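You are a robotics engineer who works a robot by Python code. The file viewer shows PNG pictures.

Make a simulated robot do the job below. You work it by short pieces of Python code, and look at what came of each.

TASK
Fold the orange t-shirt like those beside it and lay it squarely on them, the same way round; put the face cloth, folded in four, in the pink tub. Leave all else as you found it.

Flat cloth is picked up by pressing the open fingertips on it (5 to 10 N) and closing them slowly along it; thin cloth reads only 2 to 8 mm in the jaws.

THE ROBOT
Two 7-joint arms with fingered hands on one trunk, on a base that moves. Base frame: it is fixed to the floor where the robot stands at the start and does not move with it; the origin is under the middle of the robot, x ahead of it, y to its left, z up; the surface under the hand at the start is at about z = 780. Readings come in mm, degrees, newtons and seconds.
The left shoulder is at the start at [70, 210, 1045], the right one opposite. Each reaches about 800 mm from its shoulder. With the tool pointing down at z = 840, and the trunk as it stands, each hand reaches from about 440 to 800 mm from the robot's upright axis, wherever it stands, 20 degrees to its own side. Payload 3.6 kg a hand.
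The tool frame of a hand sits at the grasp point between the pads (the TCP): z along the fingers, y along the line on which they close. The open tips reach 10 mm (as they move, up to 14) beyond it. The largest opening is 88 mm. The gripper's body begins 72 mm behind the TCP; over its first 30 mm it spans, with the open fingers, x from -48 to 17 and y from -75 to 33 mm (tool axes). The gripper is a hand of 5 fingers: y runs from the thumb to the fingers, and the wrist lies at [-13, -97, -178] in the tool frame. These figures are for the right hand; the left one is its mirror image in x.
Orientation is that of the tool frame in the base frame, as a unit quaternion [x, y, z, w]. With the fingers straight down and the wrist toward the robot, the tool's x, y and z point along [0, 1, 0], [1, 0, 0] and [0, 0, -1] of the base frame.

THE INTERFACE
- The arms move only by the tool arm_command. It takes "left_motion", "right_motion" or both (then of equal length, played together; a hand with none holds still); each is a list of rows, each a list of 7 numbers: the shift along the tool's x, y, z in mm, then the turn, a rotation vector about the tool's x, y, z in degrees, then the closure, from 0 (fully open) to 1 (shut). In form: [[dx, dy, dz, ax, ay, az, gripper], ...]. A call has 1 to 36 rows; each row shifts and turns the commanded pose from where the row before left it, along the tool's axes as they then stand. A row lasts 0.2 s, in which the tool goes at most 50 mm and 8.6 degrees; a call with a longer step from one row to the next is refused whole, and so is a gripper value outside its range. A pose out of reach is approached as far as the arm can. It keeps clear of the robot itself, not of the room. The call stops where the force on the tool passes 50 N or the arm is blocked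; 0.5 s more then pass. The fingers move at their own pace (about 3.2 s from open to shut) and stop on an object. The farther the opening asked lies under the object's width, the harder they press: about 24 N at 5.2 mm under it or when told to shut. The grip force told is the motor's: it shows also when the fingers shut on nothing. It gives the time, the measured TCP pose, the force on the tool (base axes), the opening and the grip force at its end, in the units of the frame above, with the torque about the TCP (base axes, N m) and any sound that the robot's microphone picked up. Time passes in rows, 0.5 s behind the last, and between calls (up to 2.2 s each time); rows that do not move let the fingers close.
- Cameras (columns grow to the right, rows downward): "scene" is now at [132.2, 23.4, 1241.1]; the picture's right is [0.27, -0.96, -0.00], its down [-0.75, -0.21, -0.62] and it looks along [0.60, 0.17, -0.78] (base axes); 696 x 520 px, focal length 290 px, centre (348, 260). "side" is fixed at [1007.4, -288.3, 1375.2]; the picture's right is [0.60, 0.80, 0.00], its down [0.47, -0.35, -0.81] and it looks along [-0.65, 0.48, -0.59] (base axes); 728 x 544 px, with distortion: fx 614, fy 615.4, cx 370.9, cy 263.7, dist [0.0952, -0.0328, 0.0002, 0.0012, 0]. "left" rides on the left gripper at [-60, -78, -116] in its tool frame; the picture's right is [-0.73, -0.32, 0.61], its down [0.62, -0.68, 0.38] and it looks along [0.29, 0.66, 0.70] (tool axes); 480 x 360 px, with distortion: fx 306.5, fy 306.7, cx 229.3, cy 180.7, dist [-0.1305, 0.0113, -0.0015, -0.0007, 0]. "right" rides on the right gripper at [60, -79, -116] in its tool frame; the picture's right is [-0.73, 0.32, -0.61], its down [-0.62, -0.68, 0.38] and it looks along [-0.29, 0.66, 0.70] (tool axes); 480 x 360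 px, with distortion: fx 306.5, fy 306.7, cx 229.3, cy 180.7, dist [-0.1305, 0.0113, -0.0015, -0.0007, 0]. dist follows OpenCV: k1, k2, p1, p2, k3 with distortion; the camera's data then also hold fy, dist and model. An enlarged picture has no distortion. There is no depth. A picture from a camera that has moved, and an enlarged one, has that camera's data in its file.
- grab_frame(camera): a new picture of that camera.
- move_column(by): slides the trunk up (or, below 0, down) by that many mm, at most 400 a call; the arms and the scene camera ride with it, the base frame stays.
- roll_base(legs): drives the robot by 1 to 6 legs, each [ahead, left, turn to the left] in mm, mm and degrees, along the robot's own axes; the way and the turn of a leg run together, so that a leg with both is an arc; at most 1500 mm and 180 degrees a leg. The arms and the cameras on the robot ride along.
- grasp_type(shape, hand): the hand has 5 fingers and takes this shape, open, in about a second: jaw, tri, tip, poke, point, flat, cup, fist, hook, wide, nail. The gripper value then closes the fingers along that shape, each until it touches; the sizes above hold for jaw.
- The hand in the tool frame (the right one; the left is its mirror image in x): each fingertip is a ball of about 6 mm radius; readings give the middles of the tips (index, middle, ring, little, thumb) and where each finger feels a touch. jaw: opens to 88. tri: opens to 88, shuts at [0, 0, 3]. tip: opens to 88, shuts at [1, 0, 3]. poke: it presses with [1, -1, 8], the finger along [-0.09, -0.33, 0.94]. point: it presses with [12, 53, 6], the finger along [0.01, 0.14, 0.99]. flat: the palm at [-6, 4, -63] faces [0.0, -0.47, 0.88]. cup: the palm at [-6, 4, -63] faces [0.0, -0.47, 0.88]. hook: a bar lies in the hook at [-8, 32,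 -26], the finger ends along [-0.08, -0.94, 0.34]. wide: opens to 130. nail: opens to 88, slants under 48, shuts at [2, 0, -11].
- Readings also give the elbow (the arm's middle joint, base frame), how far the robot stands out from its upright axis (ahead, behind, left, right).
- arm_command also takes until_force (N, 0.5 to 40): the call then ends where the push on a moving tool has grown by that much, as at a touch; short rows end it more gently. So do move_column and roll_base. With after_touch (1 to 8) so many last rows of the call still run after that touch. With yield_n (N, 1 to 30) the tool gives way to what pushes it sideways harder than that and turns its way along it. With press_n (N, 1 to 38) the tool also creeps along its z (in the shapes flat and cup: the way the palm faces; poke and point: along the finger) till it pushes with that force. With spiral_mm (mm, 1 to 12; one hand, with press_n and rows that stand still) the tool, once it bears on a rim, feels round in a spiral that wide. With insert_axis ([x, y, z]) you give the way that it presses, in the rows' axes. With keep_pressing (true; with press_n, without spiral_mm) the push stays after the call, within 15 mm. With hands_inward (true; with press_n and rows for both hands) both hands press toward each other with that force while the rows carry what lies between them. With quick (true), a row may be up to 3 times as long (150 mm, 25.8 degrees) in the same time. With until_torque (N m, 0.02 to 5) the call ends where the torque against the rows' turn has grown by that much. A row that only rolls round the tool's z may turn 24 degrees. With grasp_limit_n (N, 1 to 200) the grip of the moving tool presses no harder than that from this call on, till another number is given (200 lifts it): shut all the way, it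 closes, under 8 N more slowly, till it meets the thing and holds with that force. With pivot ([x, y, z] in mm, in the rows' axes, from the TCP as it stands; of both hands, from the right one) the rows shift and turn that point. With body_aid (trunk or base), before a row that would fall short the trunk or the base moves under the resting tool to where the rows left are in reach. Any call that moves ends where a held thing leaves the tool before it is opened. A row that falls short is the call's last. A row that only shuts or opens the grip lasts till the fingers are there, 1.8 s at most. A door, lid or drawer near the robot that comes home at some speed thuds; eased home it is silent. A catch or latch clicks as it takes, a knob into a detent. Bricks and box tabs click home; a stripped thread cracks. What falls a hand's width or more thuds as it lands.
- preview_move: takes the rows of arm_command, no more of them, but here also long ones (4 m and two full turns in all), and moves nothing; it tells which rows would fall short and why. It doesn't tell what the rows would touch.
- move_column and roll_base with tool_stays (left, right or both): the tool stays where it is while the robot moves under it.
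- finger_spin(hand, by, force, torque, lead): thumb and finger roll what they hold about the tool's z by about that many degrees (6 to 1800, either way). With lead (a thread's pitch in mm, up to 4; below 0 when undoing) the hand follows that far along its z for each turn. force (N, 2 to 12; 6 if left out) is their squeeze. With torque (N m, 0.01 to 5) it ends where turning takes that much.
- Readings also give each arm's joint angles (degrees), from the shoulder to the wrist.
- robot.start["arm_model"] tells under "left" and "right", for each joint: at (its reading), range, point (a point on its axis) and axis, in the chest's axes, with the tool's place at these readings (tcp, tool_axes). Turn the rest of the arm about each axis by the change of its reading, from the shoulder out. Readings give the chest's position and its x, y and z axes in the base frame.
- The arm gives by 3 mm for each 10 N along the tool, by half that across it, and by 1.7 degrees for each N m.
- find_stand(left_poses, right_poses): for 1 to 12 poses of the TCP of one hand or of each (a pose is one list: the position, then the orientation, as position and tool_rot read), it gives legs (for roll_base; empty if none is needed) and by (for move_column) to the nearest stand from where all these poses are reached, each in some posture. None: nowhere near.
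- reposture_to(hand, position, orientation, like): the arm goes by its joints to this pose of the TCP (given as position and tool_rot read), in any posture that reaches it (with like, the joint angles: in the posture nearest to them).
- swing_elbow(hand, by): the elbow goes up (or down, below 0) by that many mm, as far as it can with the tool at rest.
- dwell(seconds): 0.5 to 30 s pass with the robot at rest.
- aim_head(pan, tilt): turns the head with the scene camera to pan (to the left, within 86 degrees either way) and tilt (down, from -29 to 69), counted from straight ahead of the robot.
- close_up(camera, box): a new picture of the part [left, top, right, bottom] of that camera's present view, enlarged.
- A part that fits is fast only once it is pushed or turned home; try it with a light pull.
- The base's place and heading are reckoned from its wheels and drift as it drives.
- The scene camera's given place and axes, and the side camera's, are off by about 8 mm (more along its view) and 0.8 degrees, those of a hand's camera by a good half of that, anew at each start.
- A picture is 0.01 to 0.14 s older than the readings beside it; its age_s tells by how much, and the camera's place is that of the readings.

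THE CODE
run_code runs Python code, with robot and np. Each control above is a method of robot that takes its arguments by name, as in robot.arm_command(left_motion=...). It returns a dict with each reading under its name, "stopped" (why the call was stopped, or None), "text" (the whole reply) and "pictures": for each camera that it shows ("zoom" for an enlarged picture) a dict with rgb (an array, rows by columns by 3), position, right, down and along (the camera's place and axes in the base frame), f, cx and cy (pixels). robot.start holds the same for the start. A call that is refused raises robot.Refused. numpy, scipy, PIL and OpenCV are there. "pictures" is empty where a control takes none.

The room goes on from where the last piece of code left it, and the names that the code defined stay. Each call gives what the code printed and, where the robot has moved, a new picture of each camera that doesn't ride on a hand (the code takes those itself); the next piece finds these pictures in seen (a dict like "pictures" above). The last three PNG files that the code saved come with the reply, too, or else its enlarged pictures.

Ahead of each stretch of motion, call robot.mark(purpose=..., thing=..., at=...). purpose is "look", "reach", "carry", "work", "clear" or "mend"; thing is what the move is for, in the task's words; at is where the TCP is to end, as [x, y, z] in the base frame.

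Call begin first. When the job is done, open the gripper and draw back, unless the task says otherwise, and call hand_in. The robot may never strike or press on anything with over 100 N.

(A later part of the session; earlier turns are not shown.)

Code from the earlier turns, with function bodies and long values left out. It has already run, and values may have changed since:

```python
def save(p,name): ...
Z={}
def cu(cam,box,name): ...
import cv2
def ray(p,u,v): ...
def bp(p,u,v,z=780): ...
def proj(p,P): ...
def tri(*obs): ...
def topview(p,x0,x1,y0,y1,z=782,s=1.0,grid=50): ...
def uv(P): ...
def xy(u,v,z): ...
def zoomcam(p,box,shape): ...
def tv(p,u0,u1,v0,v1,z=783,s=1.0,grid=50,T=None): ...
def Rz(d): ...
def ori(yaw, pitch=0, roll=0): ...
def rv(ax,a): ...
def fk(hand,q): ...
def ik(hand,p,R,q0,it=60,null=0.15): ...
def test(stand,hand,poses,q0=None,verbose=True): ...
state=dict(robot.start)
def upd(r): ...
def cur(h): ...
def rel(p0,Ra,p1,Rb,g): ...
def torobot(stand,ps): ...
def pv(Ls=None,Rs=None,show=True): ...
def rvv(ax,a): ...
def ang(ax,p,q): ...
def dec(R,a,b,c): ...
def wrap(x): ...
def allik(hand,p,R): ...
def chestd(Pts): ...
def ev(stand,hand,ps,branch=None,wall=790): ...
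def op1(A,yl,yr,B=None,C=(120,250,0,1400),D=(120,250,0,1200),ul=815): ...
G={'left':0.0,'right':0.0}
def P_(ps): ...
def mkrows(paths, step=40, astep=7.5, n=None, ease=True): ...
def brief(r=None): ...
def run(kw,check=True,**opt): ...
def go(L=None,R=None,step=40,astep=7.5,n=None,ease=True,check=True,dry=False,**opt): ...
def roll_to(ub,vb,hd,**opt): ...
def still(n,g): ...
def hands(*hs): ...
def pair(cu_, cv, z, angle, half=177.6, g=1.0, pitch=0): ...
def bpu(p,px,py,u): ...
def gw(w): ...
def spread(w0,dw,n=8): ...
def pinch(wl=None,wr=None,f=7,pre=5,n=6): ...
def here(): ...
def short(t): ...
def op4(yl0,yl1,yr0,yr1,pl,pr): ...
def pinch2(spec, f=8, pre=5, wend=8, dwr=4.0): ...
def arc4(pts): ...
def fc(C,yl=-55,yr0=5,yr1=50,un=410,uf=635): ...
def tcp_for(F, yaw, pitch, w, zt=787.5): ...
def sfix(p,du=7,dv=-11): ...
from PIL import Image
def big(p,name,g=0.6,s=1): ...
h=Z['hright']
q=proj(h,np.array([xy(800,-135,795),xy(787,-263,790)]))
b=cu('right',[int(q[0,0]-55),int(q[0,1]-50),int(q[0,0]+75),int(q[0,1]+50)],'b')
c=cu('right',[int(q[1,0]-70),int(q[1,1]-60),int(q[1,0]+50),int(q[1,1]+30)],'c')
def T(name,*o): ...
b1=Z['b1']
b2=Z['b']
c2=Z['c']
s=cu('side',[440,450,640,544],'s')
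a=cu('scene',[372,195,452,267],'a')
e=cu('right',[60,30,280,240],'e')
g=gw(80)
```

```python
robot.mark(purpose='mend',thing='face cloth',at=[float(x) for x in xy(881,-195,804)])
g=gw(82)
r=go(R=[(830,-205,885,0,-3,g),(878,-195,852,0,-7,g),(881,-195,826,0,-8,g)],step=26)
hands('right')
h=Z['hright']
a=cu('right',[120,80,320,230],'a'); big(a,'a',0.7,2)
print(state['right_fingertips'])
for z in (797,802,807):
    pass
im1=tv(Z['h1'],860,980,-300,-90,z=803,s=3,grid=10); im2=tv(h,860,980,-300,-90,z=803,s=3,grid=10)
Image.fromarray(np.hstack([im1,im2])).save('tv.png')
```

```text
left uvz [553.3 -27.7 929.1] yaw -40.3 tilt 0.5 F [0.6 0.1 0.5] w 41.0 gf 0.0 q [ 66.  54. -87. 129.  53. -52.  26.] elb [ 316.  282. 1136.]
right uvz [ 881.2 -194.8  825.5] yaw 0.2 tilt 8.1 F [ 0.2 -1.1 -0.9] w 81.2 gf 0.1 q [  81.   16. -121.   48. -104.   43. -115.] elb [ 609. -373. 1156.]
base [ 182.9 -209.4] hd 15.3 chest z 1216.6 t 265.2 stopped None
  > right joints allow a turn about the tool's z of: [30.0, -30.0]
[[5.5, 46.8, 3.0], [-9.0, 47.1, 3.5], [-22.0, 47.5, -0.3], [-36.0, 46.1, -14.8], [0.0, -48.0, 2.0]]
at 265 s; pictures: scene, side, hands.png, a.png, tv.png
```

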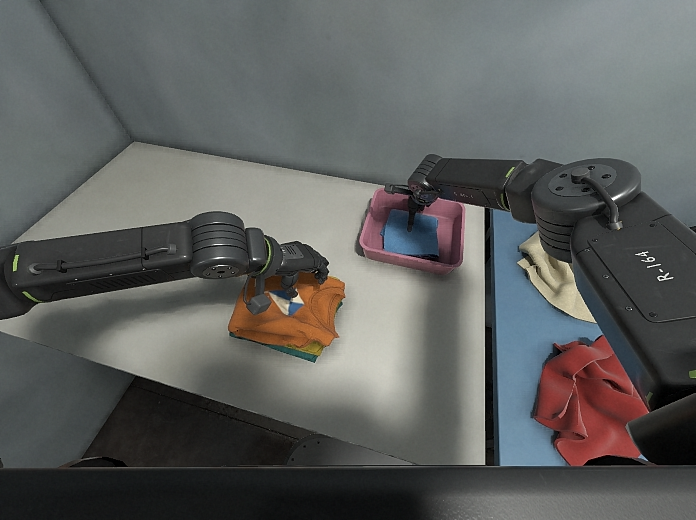

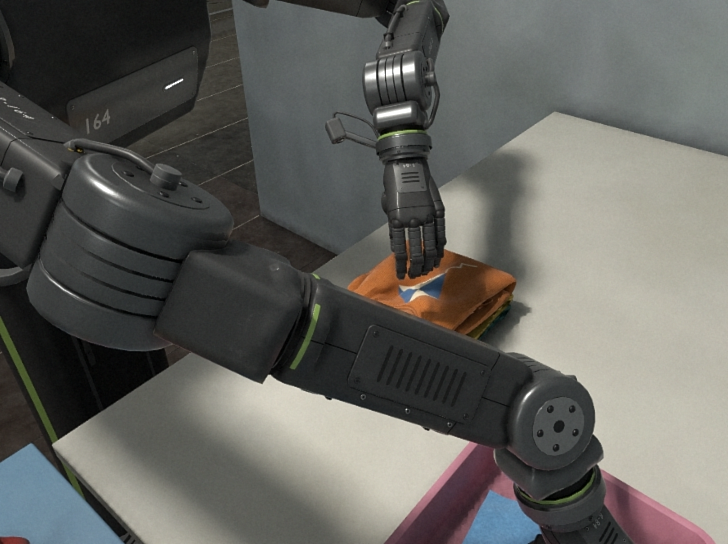

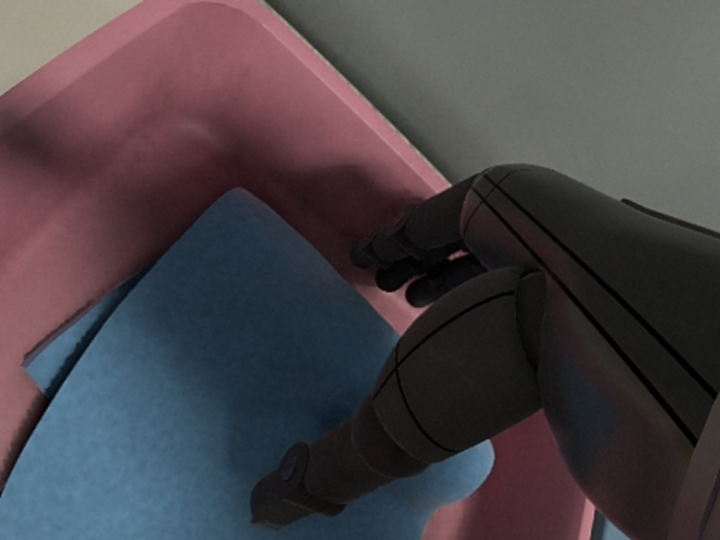

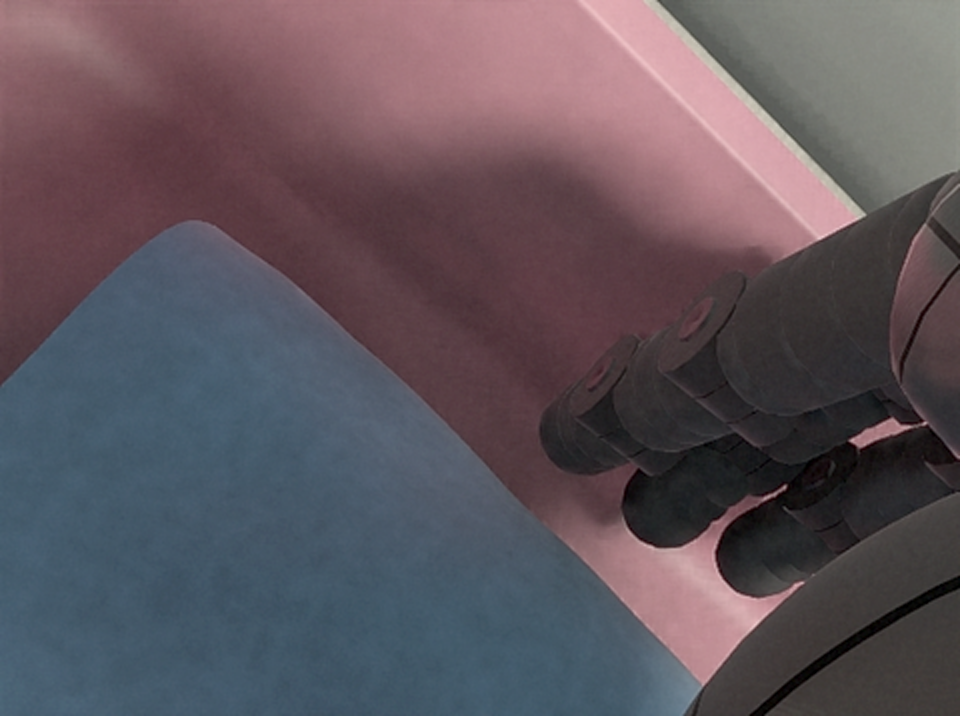

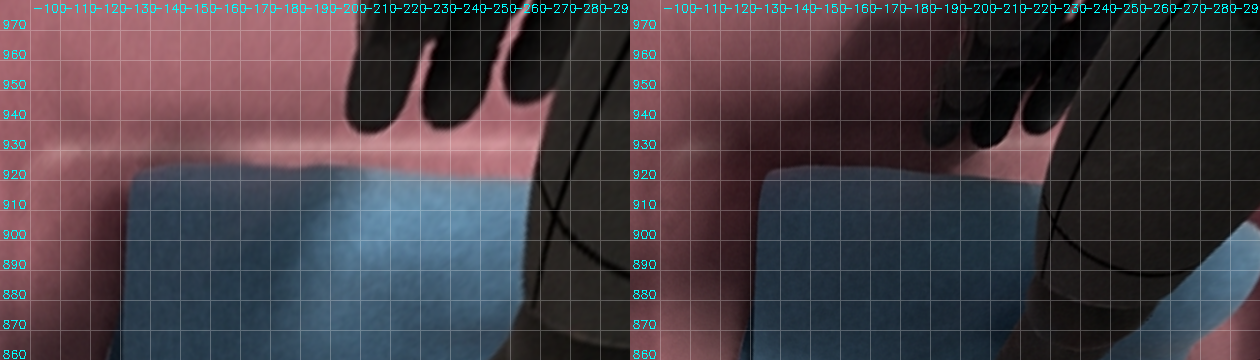

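```python
g=gw(82)
r=go(R=[(884,-195,818,0,-8,g),(884,-195,804,0,-8,g)],step=6,until_force=4)
print(state['right_touch'])
hands('right')
```

```text
left uvz [553.3 -27.6 929.1] yaw -40.3 tilt 0.5 F [0.3 0.3 1. ] w 41.0 gf 0.1 q [ 66.  54. -87. 129.  53. -52.  26.] elb [ 316.  282. 1136.]
right uvz [ 884.7 -195.2  803.7] yaw 0.2 tilt 8.1 F [ 0.3 -1.  -0.4] w 81.2 gf 0.1 q [  77.   13. -120.   41. -102.   41. -119.] elb [ 603. -360. 1136.]
base [ 182.9 -209.4] hd 15.3 chest z 1216.6 t 266.9 stopped None
  > right joints allow a turn about the tool's z of: [20.0, -30.0]
[[4.9, 9.7, 9.3], None, None, None, None]
at 267 s; pictures: scene, side, hands.png
```

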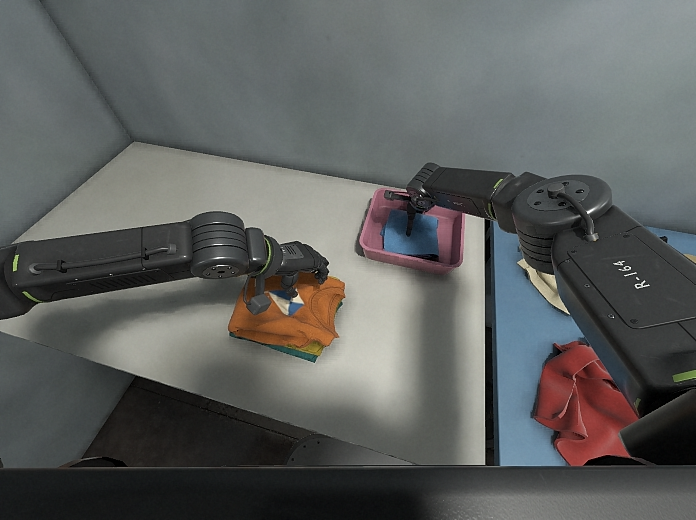

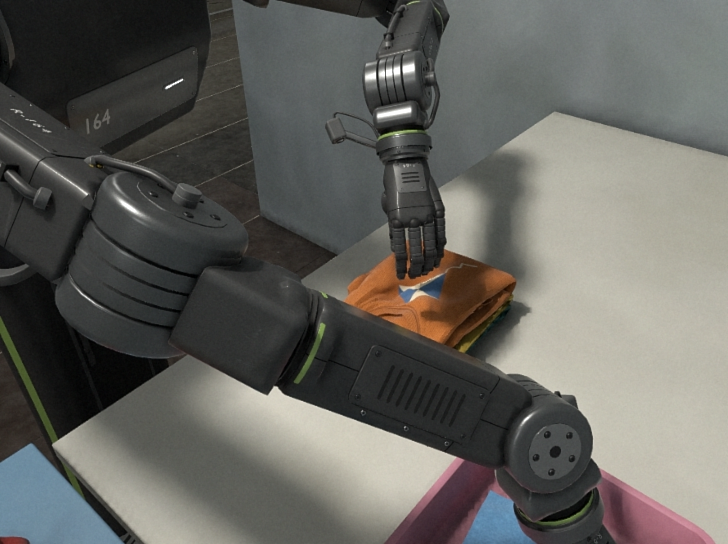

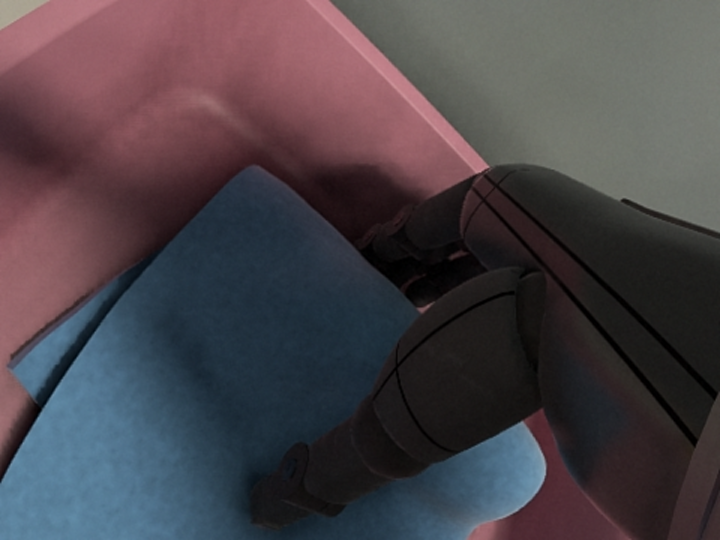

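```python
r=go(R=[(886,-195,803,0,-10,gw(40))],n=9,ease=False,grasp_limit_n=10)
print(r.get('right_touch'))
a=cu('scene',[372,195,452,267],'a'); big(a,'a',0.7)
hands('right')
```

```text
left uvz [553.2 -27.6 929.1] yaw -40.3 tilt 0.5 F [0.3 0.5 0.9] w 41.0 gf 0.1 q [ 66.  54. -87. 129.  53. -52.  26.] elb [ 316.  282. 1136.]
right uvz [ 886.3 -194.5  802.9] yaw -0.3 tilt 10.0 F [ 0.3 -1.2  0.2] w 47.3 gf 9.7 q [  76.   11. -117.   36.  -98.   42. -125.] elb [ 600. -350. 1129.]
base [ 182.9 -209.4] hd 15.3 chest z 1216.6 t 269.4 stopped None
  > right joints allow a turn about the tool's z of: [20.0, -20.0]
None
at 270 s; pictures: scene, side, a.png, hands.png
```

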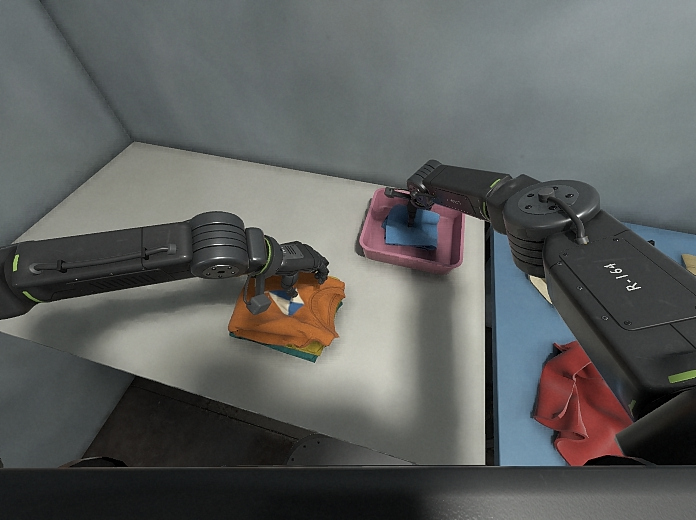

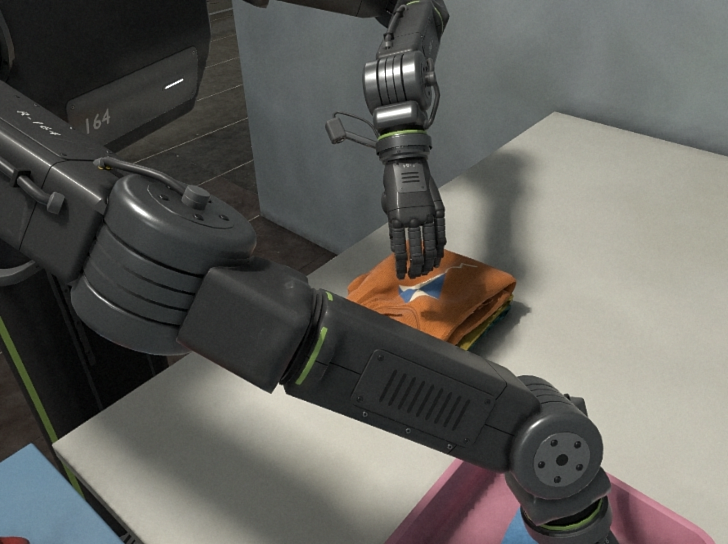

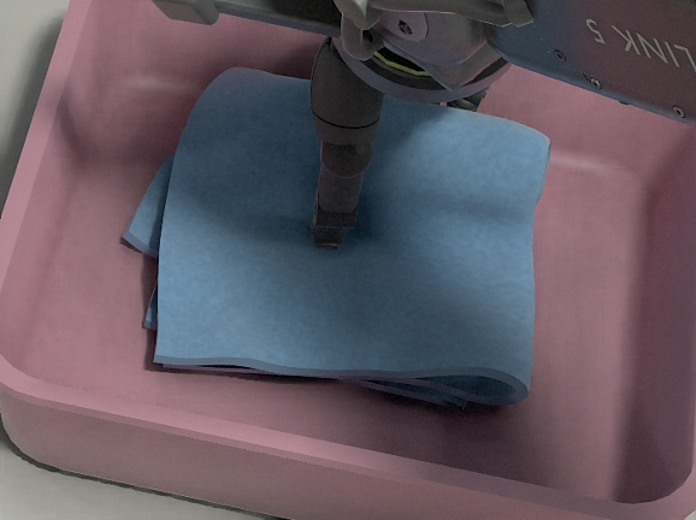

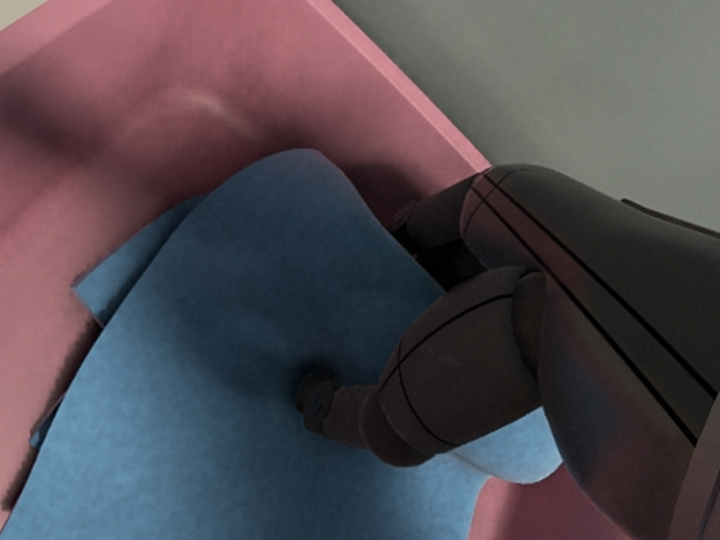

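```python
def avg(cam,box,n=6):
    ps=[robot.close_up(camera=cam,box=box)['pictures']['zoom'] for i in range(n)]
    p=dict(ps[0]); p['rgb']=np.mean([q['rgb'].astype(float) for q in ps],0).astype(np.uint8); return p
c=avg('scene',[376,226,416,256]); d=avg('scene',[402,232,442,262])
Z['c2']=c;Z['d2']=d
big(c,'c',0.55,1.5);big(d,'d',0.55,1.5)
b=avg('right',[0,110,200,360]); big(b,'b',0.55,2); Z['b2']=b
print(state['right_fingertips'])
```

```text
[[4.9, 41.0, 4.8], [-8.7, 22.4, 2.3], [-23.4, 29.9, -0.1], [-35.7, 32.0, -10.1], [0.2, -20.8, 2.7]]
at 270 s; pictures: c.png, d.png, b.png
```

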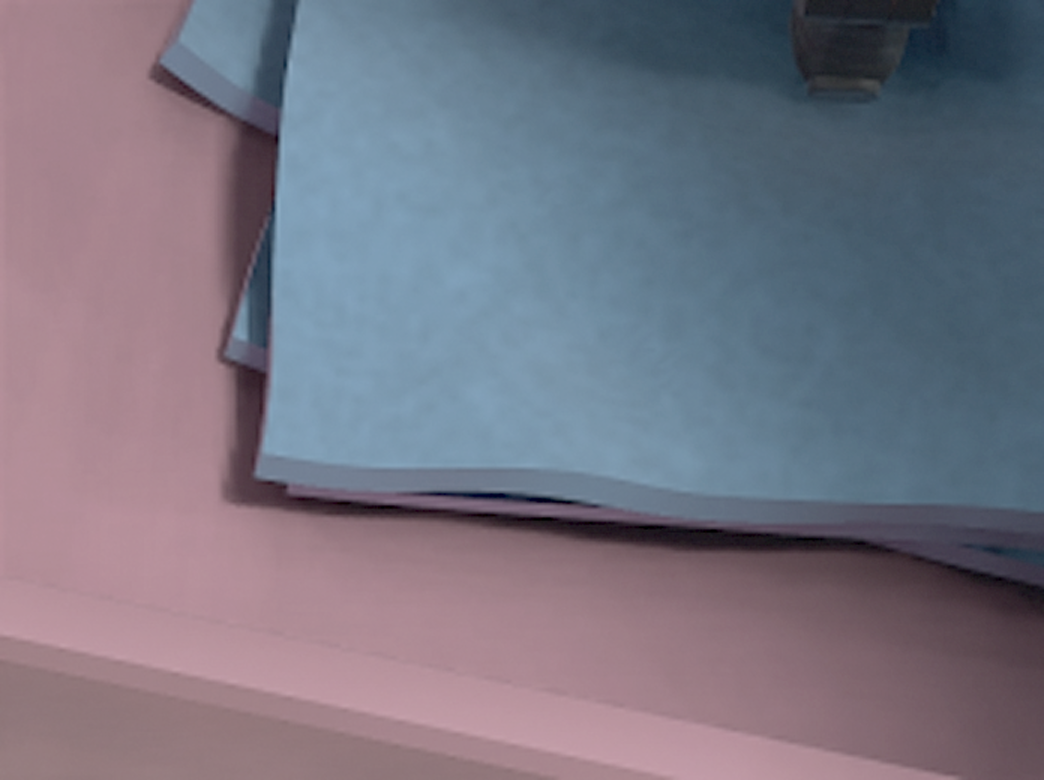

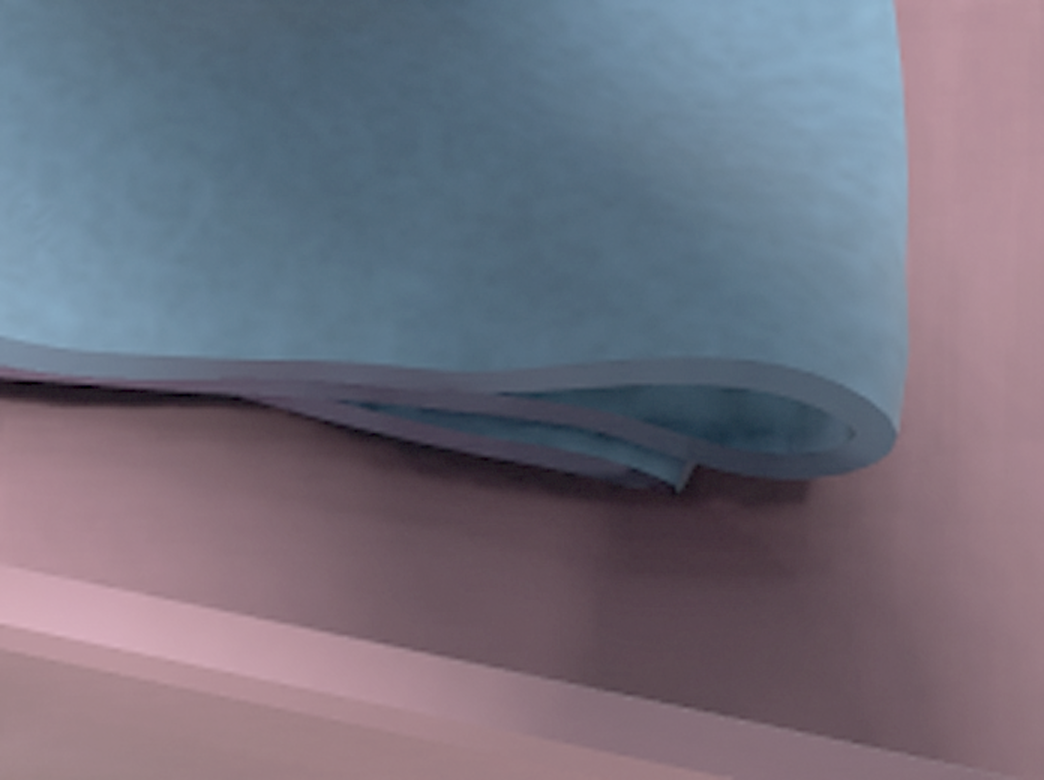

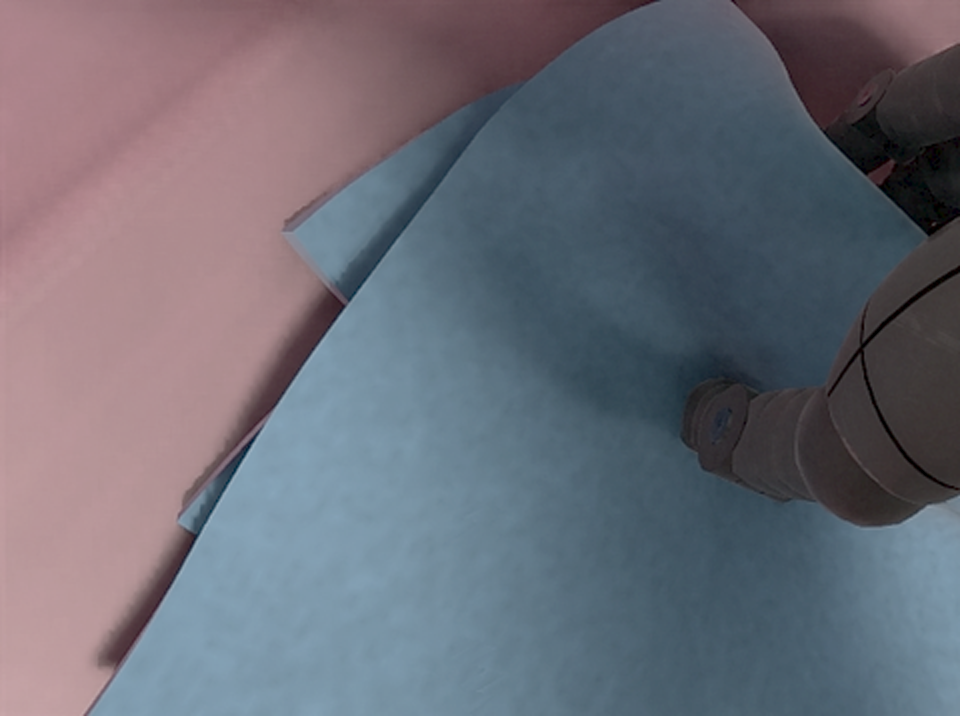

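```python
robot.mark(purpose='mend',thing='face cloth',at=[float(x) for x in xy(830,-165,880)])
g=gw(82)
r=go(R=[(884,-195,803,0,-8,g)],n=9,ease=False,grasp_limit_n=200)
r=go(R=[(882,-195,835,0,-6,g),(835,-170,875,8,0,gw(60))],step=22)
a=cu('scene',[372,195,452,267],'a'); big(a,'a',0.7)
hands('right')
im1=tv(Z['a'],730,960,-330,-90,z=797,s=2.6); im2=tv(Z['hright'],730,960,-330,-90,z=797,s=2.6)
Image.fromarray(np.hstack([im1,im2])).save('tv.png')
```

```text
left uvz [553.4 -27.7 929. ] yaw -40.3 tilt 0.5 F [0.6 0.3 0.6] w 41.0 gf 0.0 q [ 66.  54. -87. 129.  53. -52.  26.] elb [ 316.  282. 1136.]
right uvz [ 883.7 -195.6  803.1] yaw 0.1 tilt 7.9 F [ 0.7 -0.8 -0.5] w 79.6 gf 0.2 q [  78.   13. -120.   42. -103.   41. -118.] elb [ 603. -361. 1136.]
base [ 182.9 -209.4] hd 15.3 chest z 1216.6 t 272.7 stopped None
  > right joints allow a turn about the tool's z of: [20.0, -30.0]
left uvz [553.5 -27.8 929. ] yaw -40.3 tilt 0.5 F [0.4 0.5 0.8] w 41.0 gf 0.0 q [ 66.  54. -87. 129.  53. -52.  26.] elb [ 316.  282. 1136.]
right uvz [ 833.8 -170.5  875.3] yaw 8.0 tilt 0.1 F [ 0.2 -0.4 -0.2] w 61.5 gf 0.1 q [  92.   23. -125.   79. -126.   46.  -91.] elb [ 615. -414. 1210.]
base [ 182.9 -209.4] hd 15.3 chest z 1216.6 t 274.4 stopped None
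  > right joints allow a turn about the tool's z of: [70.0, -30.0]
at 274 s; pictures: scene, side, a.png, hands.png, tv.png
```

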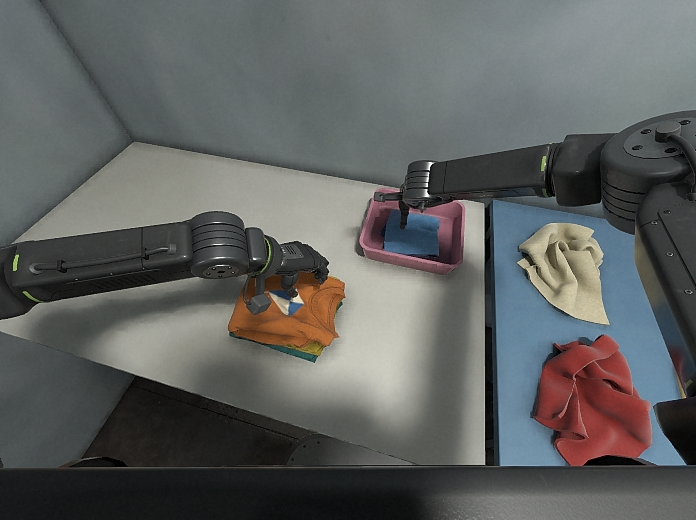

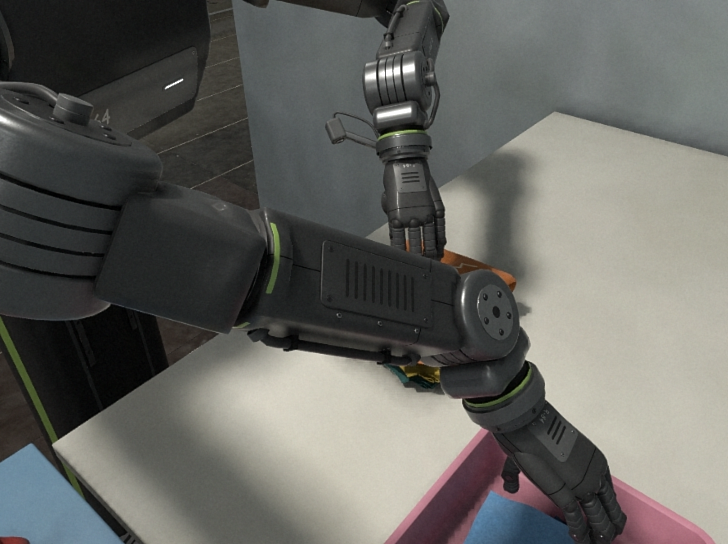

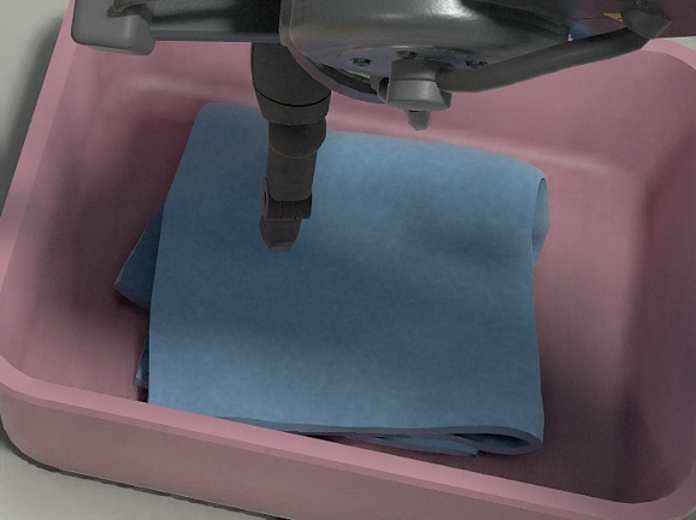

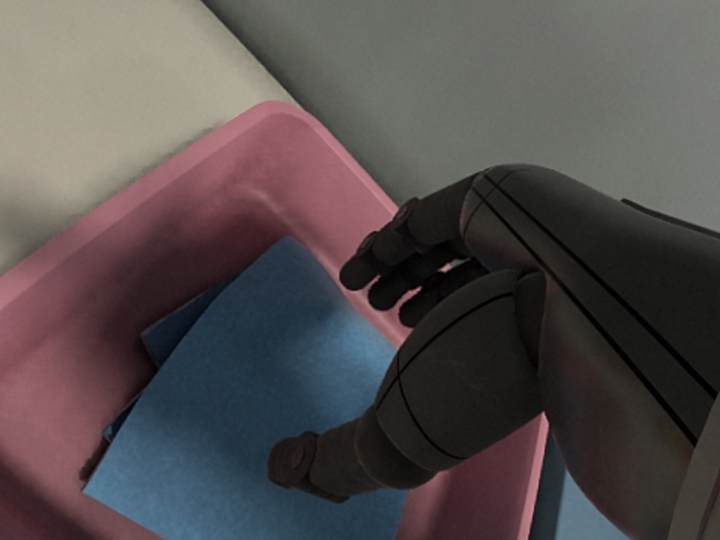

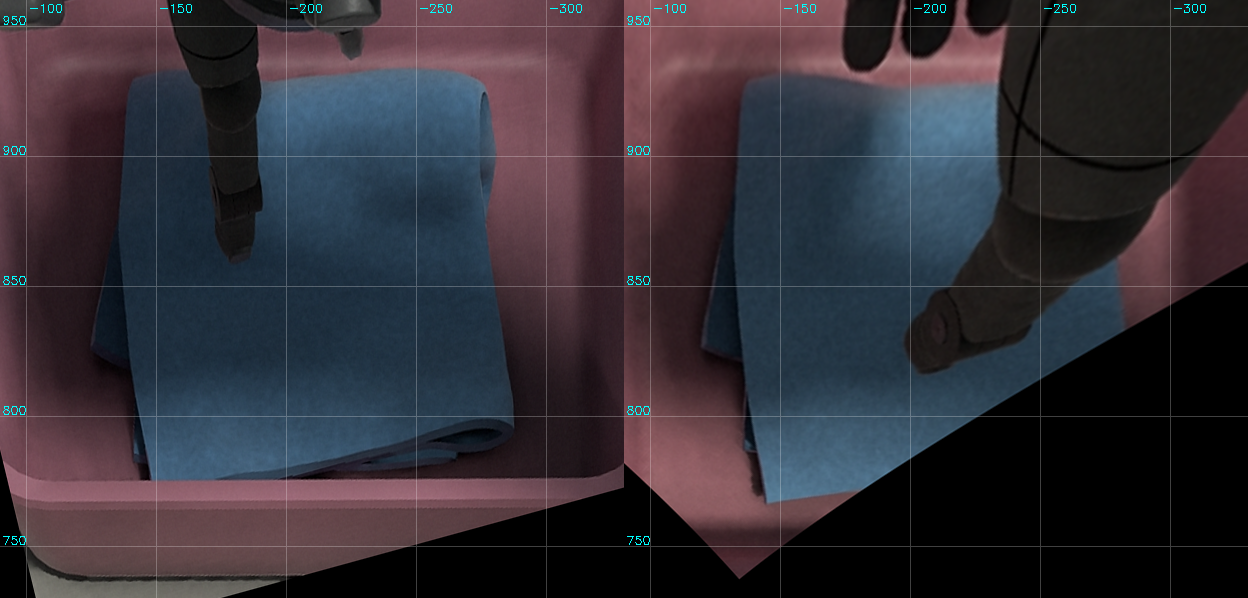

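```python
robot.mark(purpose='mend',thing='face cloth',at=[float(x) for x in xy(807,-141,797)])
r=upd(robot.grasp_type(shape='tip',hand='right')); brief(r); G['right']=0.0
print(state['right_fingertips'])
hands('right')
h=Z['hright']
b=avg('right',[20,140,220,350],4); Z['b3']=b; big(b,'b',0.55,2)
pv(None,[(here(),(807,-141,840,25,-5)),(here(),(807,-141,797,28,-5)),(here(),(791,-143,797,40,-8))])
```

```text
left uvz [553.4 -27.8 929.1] yaw -40.3 tilt 0.5 F [0.4 0.3 0.5] w 41.0 gf 0.1 q [ 66.  54. -87. 129.  53. -52.  26.] elb [ 316.  282. 1136.]
right uvz [ 833.8 -170.3  875.4] yaw 8.1 tilt 0.1 F [ 0.  -0.4 -0.1] w 80.2 gf 0.0 q [  92.   23. -125.   79. -126.   46.  -91.] elb [ 615. -414. 1210.]
base [ 182.9 -209.4] hd 15.3 chest z 1216.6 t 275.3 stopped None
[[-0.6, 48.0, 2.6], [-8.4, -3.4, -38.3], [-21.2, -6.3, -43.3], [-31.2, -6.9, -48.3], [-0.4, -49.9, 0.8]]
every row is in reach
at 276 s; pictures: scene, side, hands.png, b.png
```

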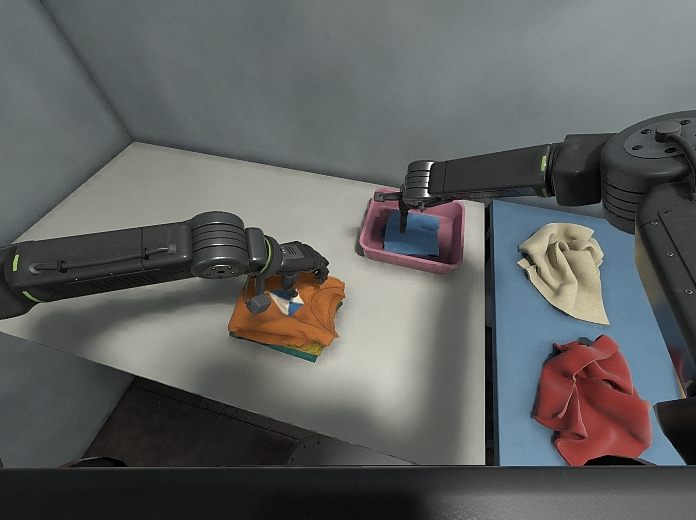

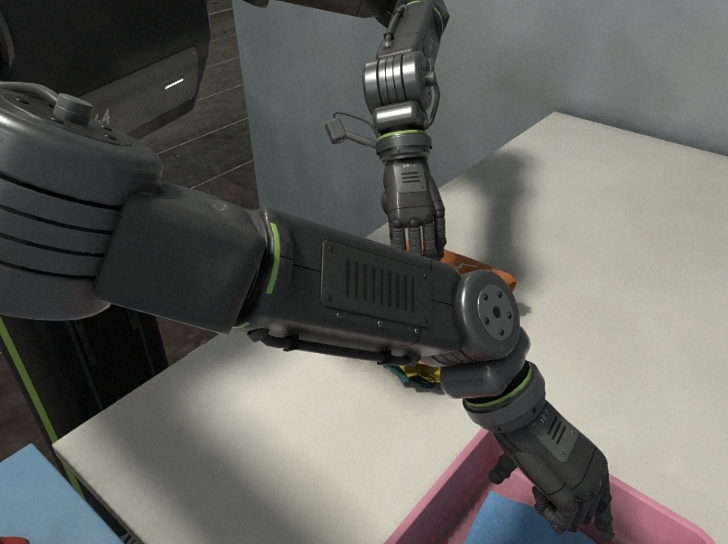

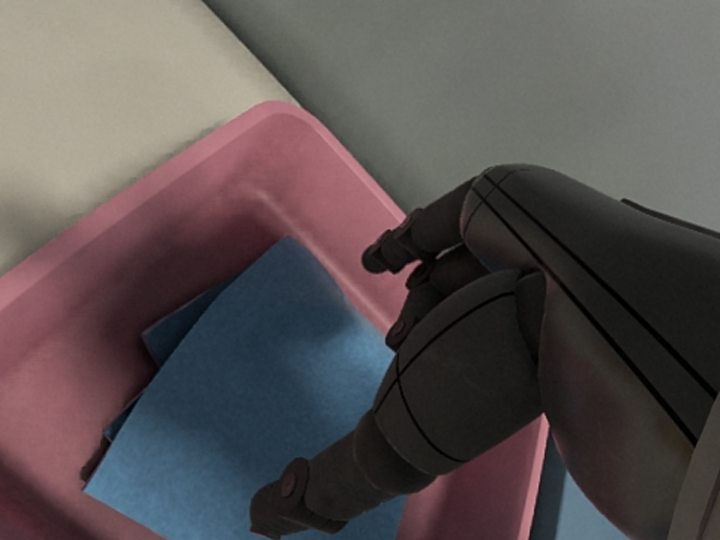

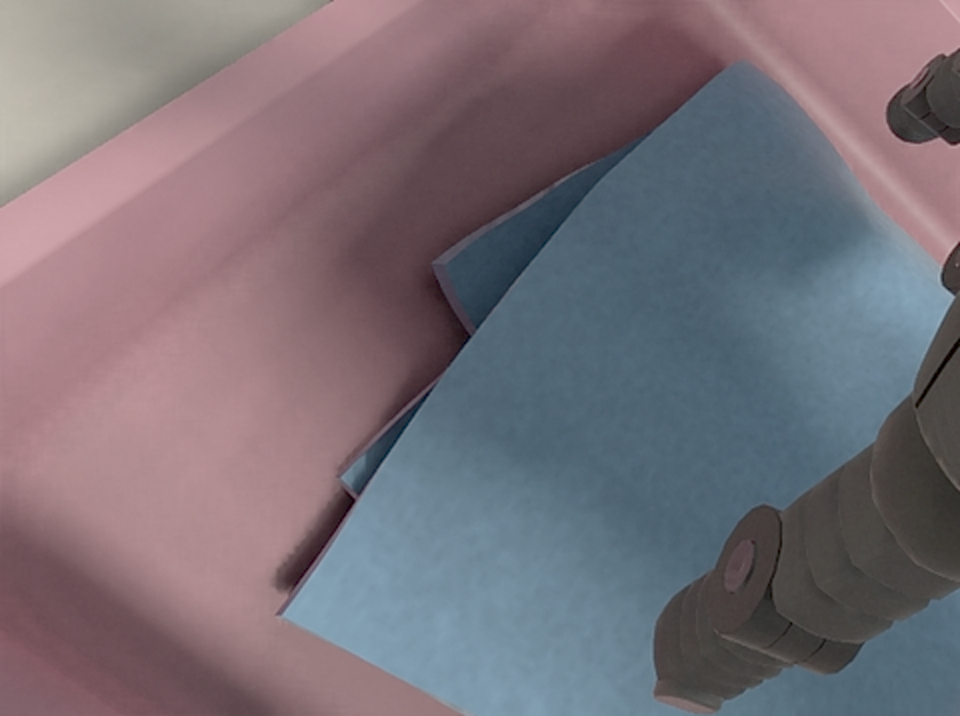

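```python
g=gw(52)
r=go(R=[(815,-148,845,22,-3,g),(807,-142,812,28,-5,g)],step=14,astep=4)
def tips(h='right'):
    p,R=cur(h); return [uv(p+R@np.array(t)) for t in state[h+'_fingertips']]
print(state['right_fingertips']); t=tips(); print('index',t[0],'thumb',t[4])
hands('right'); h=Z['hright']
b=avg('right',[110,110,330,330],4); Z['b4']=b
im=cv2.resize((255*(b['rgb']/255.)**0.55).astype(np.uint8),None,fx=2,fy=2,interpolation=cv2.INTER_CUBIC)
for P,col in [(t[0],(255,255,0)),(t[4],(255,255,0)),([t[0][0],t[0][1],790],(255,0,0)),([t[4][0],t[4][1],800],(255,0,0))]:
    q=proj(b,np.array([xy(*P)]))[0]*2; cv2.circle(im,(int(q[0]),int(q[1])),5,col,2)
Image.fromarray(im).save('b.png')
a=cu('scene',[372,195,452,267],'a'); big(a,'a',0.7)
```

```text
left uvz [553.4 -27.7 929.1] yaw -40.3 tilt 0.5 F [0.2 0.1 0.7] w 41.0 gf 0.0 q [ 66.  54. -87. 129.  53. -52.  26.] elb [ 316.  282. 1136.]
right uvz [ 807.9 -142.2  812.5] yaw 27.7 tilt 4.7 F [ 0.2 -1.  -0.4] w 51.4 gf 0.1 q [  83.   20. -123.   70. -120.   33. -115.] elb [ 612. -398. 1165.]
base [ 182.9 -209.4] hd 15.3 chest z 1215.9 t 277.6 stopped None
  > right joints allow a turn about the tool's z of: [80.0, -10.0]
[[-0.4, 32.7, 3.3], [-7.9, -3.0, -38.7], [-20.7, -6.1, -47.1], [-31.1, -7.1, -52.4], [0.4, -33.9, 2.3]]
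index [ 836.7 -127.6  806.6] thumb [ 777.6 -157.7  813. ]
at 278 s; pictures: scene, side, hands.png, b.png, a.png
```

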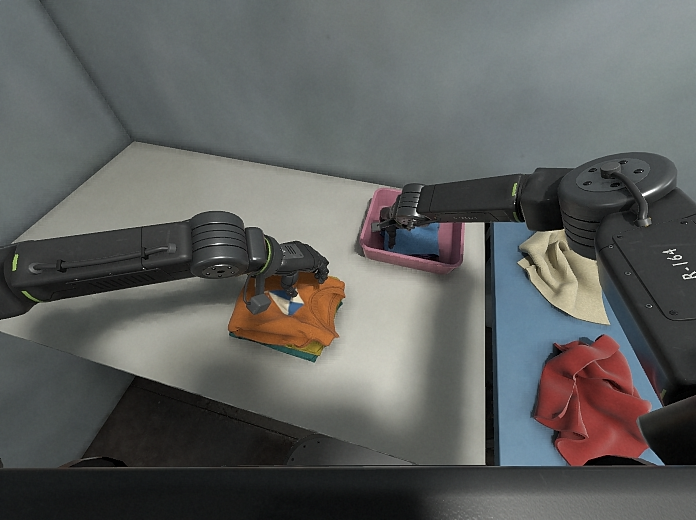

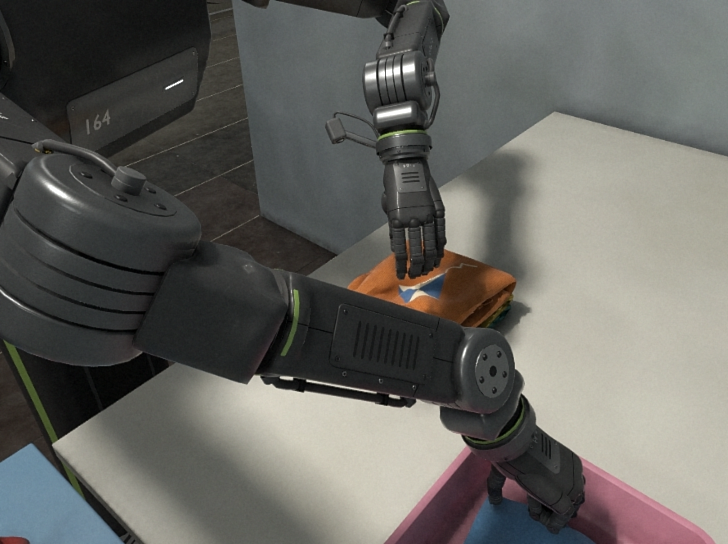

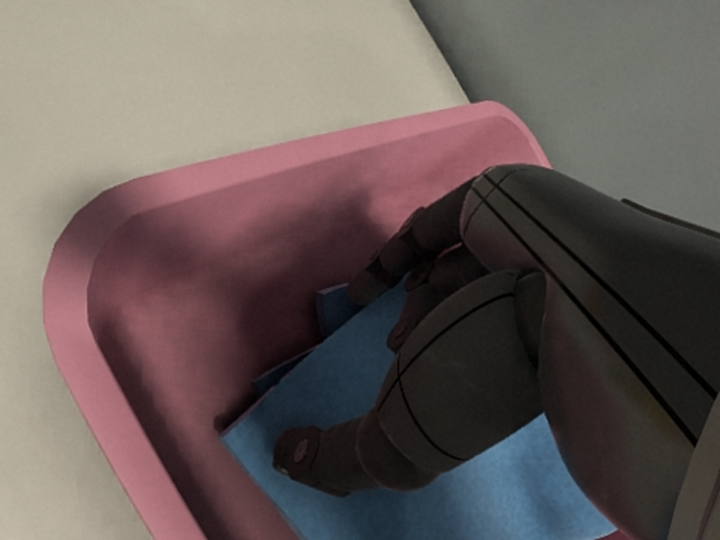

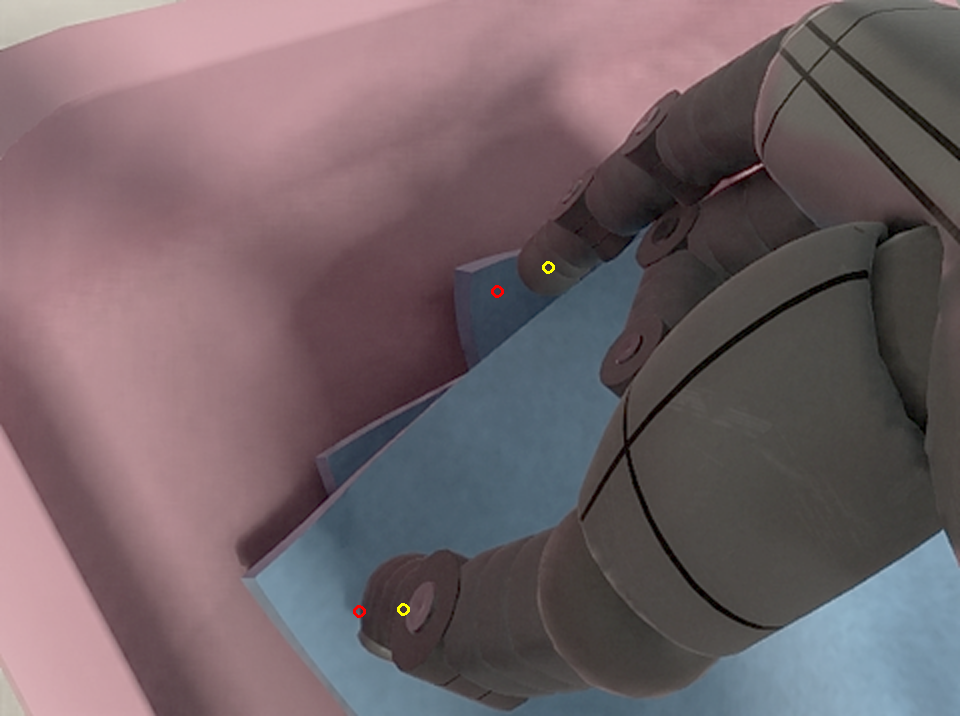

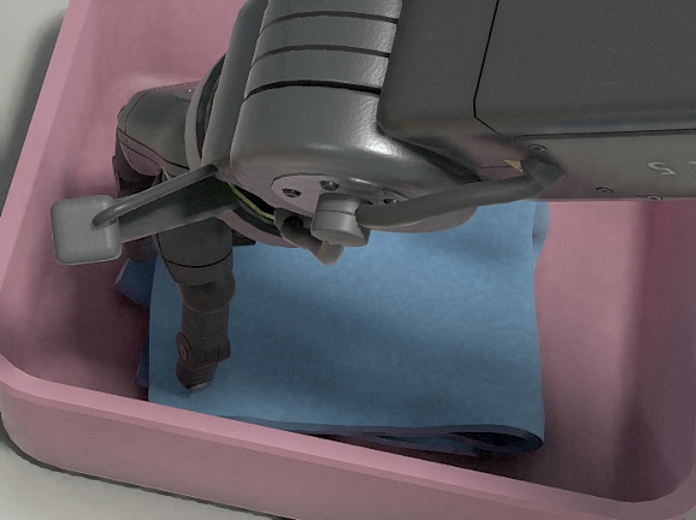

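```python
r=go(R=[(807,-142.5,794,28,-5,g)],step=3,until_force=3,ease=False)
t=tips(); print('index',t[0],'thumb',t[4], r.get('right_touch'))
b=avg('right',[110,110,330,330],3); big(b,'b',0.55,2)
```

```text
left uvz [553.5 -27.8 929. ] yaw -40.3 tilt 0.5 F [0.2 0.2 0.3] w 41.0 gf 0.0 q [ 66.  54. -87. 129.  54. -52.  26.] elb [ 316.  282. 1135.]
right uvz [ 807.7 -141.7  798.9] yaw 28.2 tilt 5.2 F [ 0.1 -1.3  1. ] w 51.0 gf 0.1 q [  81.   19. -123.   67. -119.   32. -117.] elb [ 610. -392. 1156.]
base [ 182.9 -209.4] hd 15.3 chest z 1215.8 t 279.7 stopped stopped in row 7 (right hand): the force on the tool changed by as much as was asked; the commanded pose now lies on the row's line, as far along as the tool got
  > right joints allow a turn about the tool's z of: [80.0, -10.0]
  > stopped in row 7 (right hand): the force on the tool changed by as much as was asked; the commanded pose now lies on the row's line, as far along as the tool got
index [ 834.4 -126.8  792.5] thumb [ 777.6 -157.4  799.7] None
at 280 s; pictures: scene, side, b.png
```

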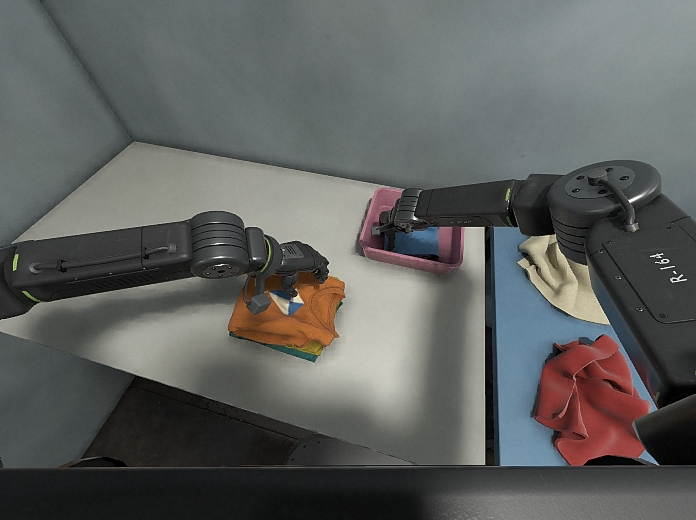

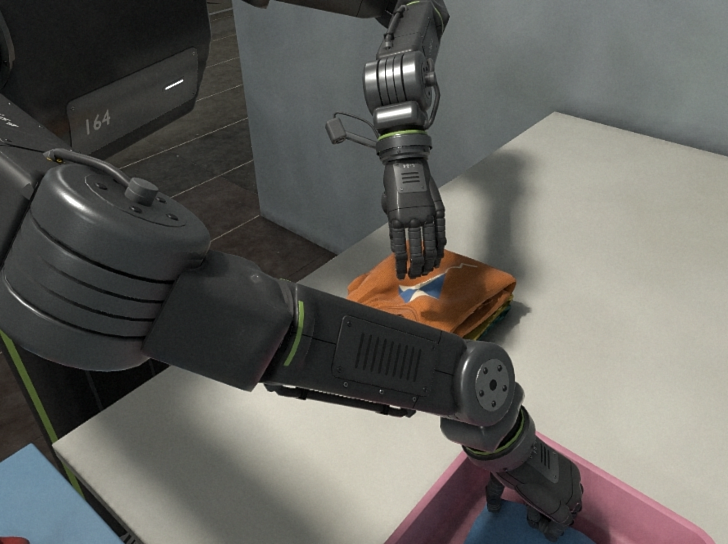

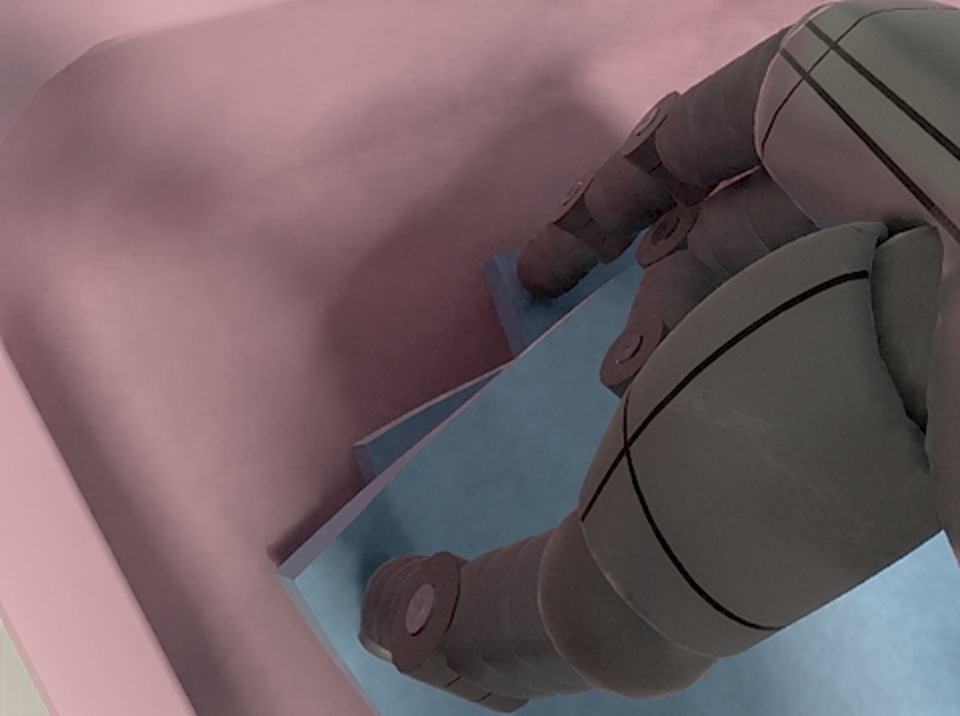

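```python
robot.mark(purpose='work',thing='face cloth',at=[float(x) for x in xy(795,-141,798)])
r=go(R=[(795.5,-141,798.3,37,-10,gw(23))],n=11,ease=False,press_n=3)
t=tips(); print('index',t[0],'thumb',t[4], r.get('right_touch'))
b=avg('right',[110,110,330,330],3); big(b,'b',0.55,2)
a=cu('scene',[372,195,452,267],'a'); big(a,'a',0.7)
```

```text
left uvz [553.1 -27.6 929.2] yaw -40.3 tilt 0.5 F [0.5 0.1 0.8] w 41.0 gf 0.0 q [ 66.  54. -87. 129.  53. -52.  26.] elb [ 316.  282. 1136.]
right uvz [ 794.8 -141.9  796.7] yaw 36.9 tilt 10.2 F [ 0.7 -0.9  0.9] w 14.6 gf 2.4 q [  82.   18. -123.   65. -103.   31. -139.] elb [ 610. -388. 1157.]
base [ 182.9 -209.4] hd 15.4 chest z 1215.9 t 282.6 stopped None
  > right joints allow a turn about the tool's z of: [80.0, 0.0]
index [ 799.5 -135.9  793.4] thumb [ 786.1 -148.8  797.4] None
at 283 s; pictures: scene, side, b.png, a.png
```

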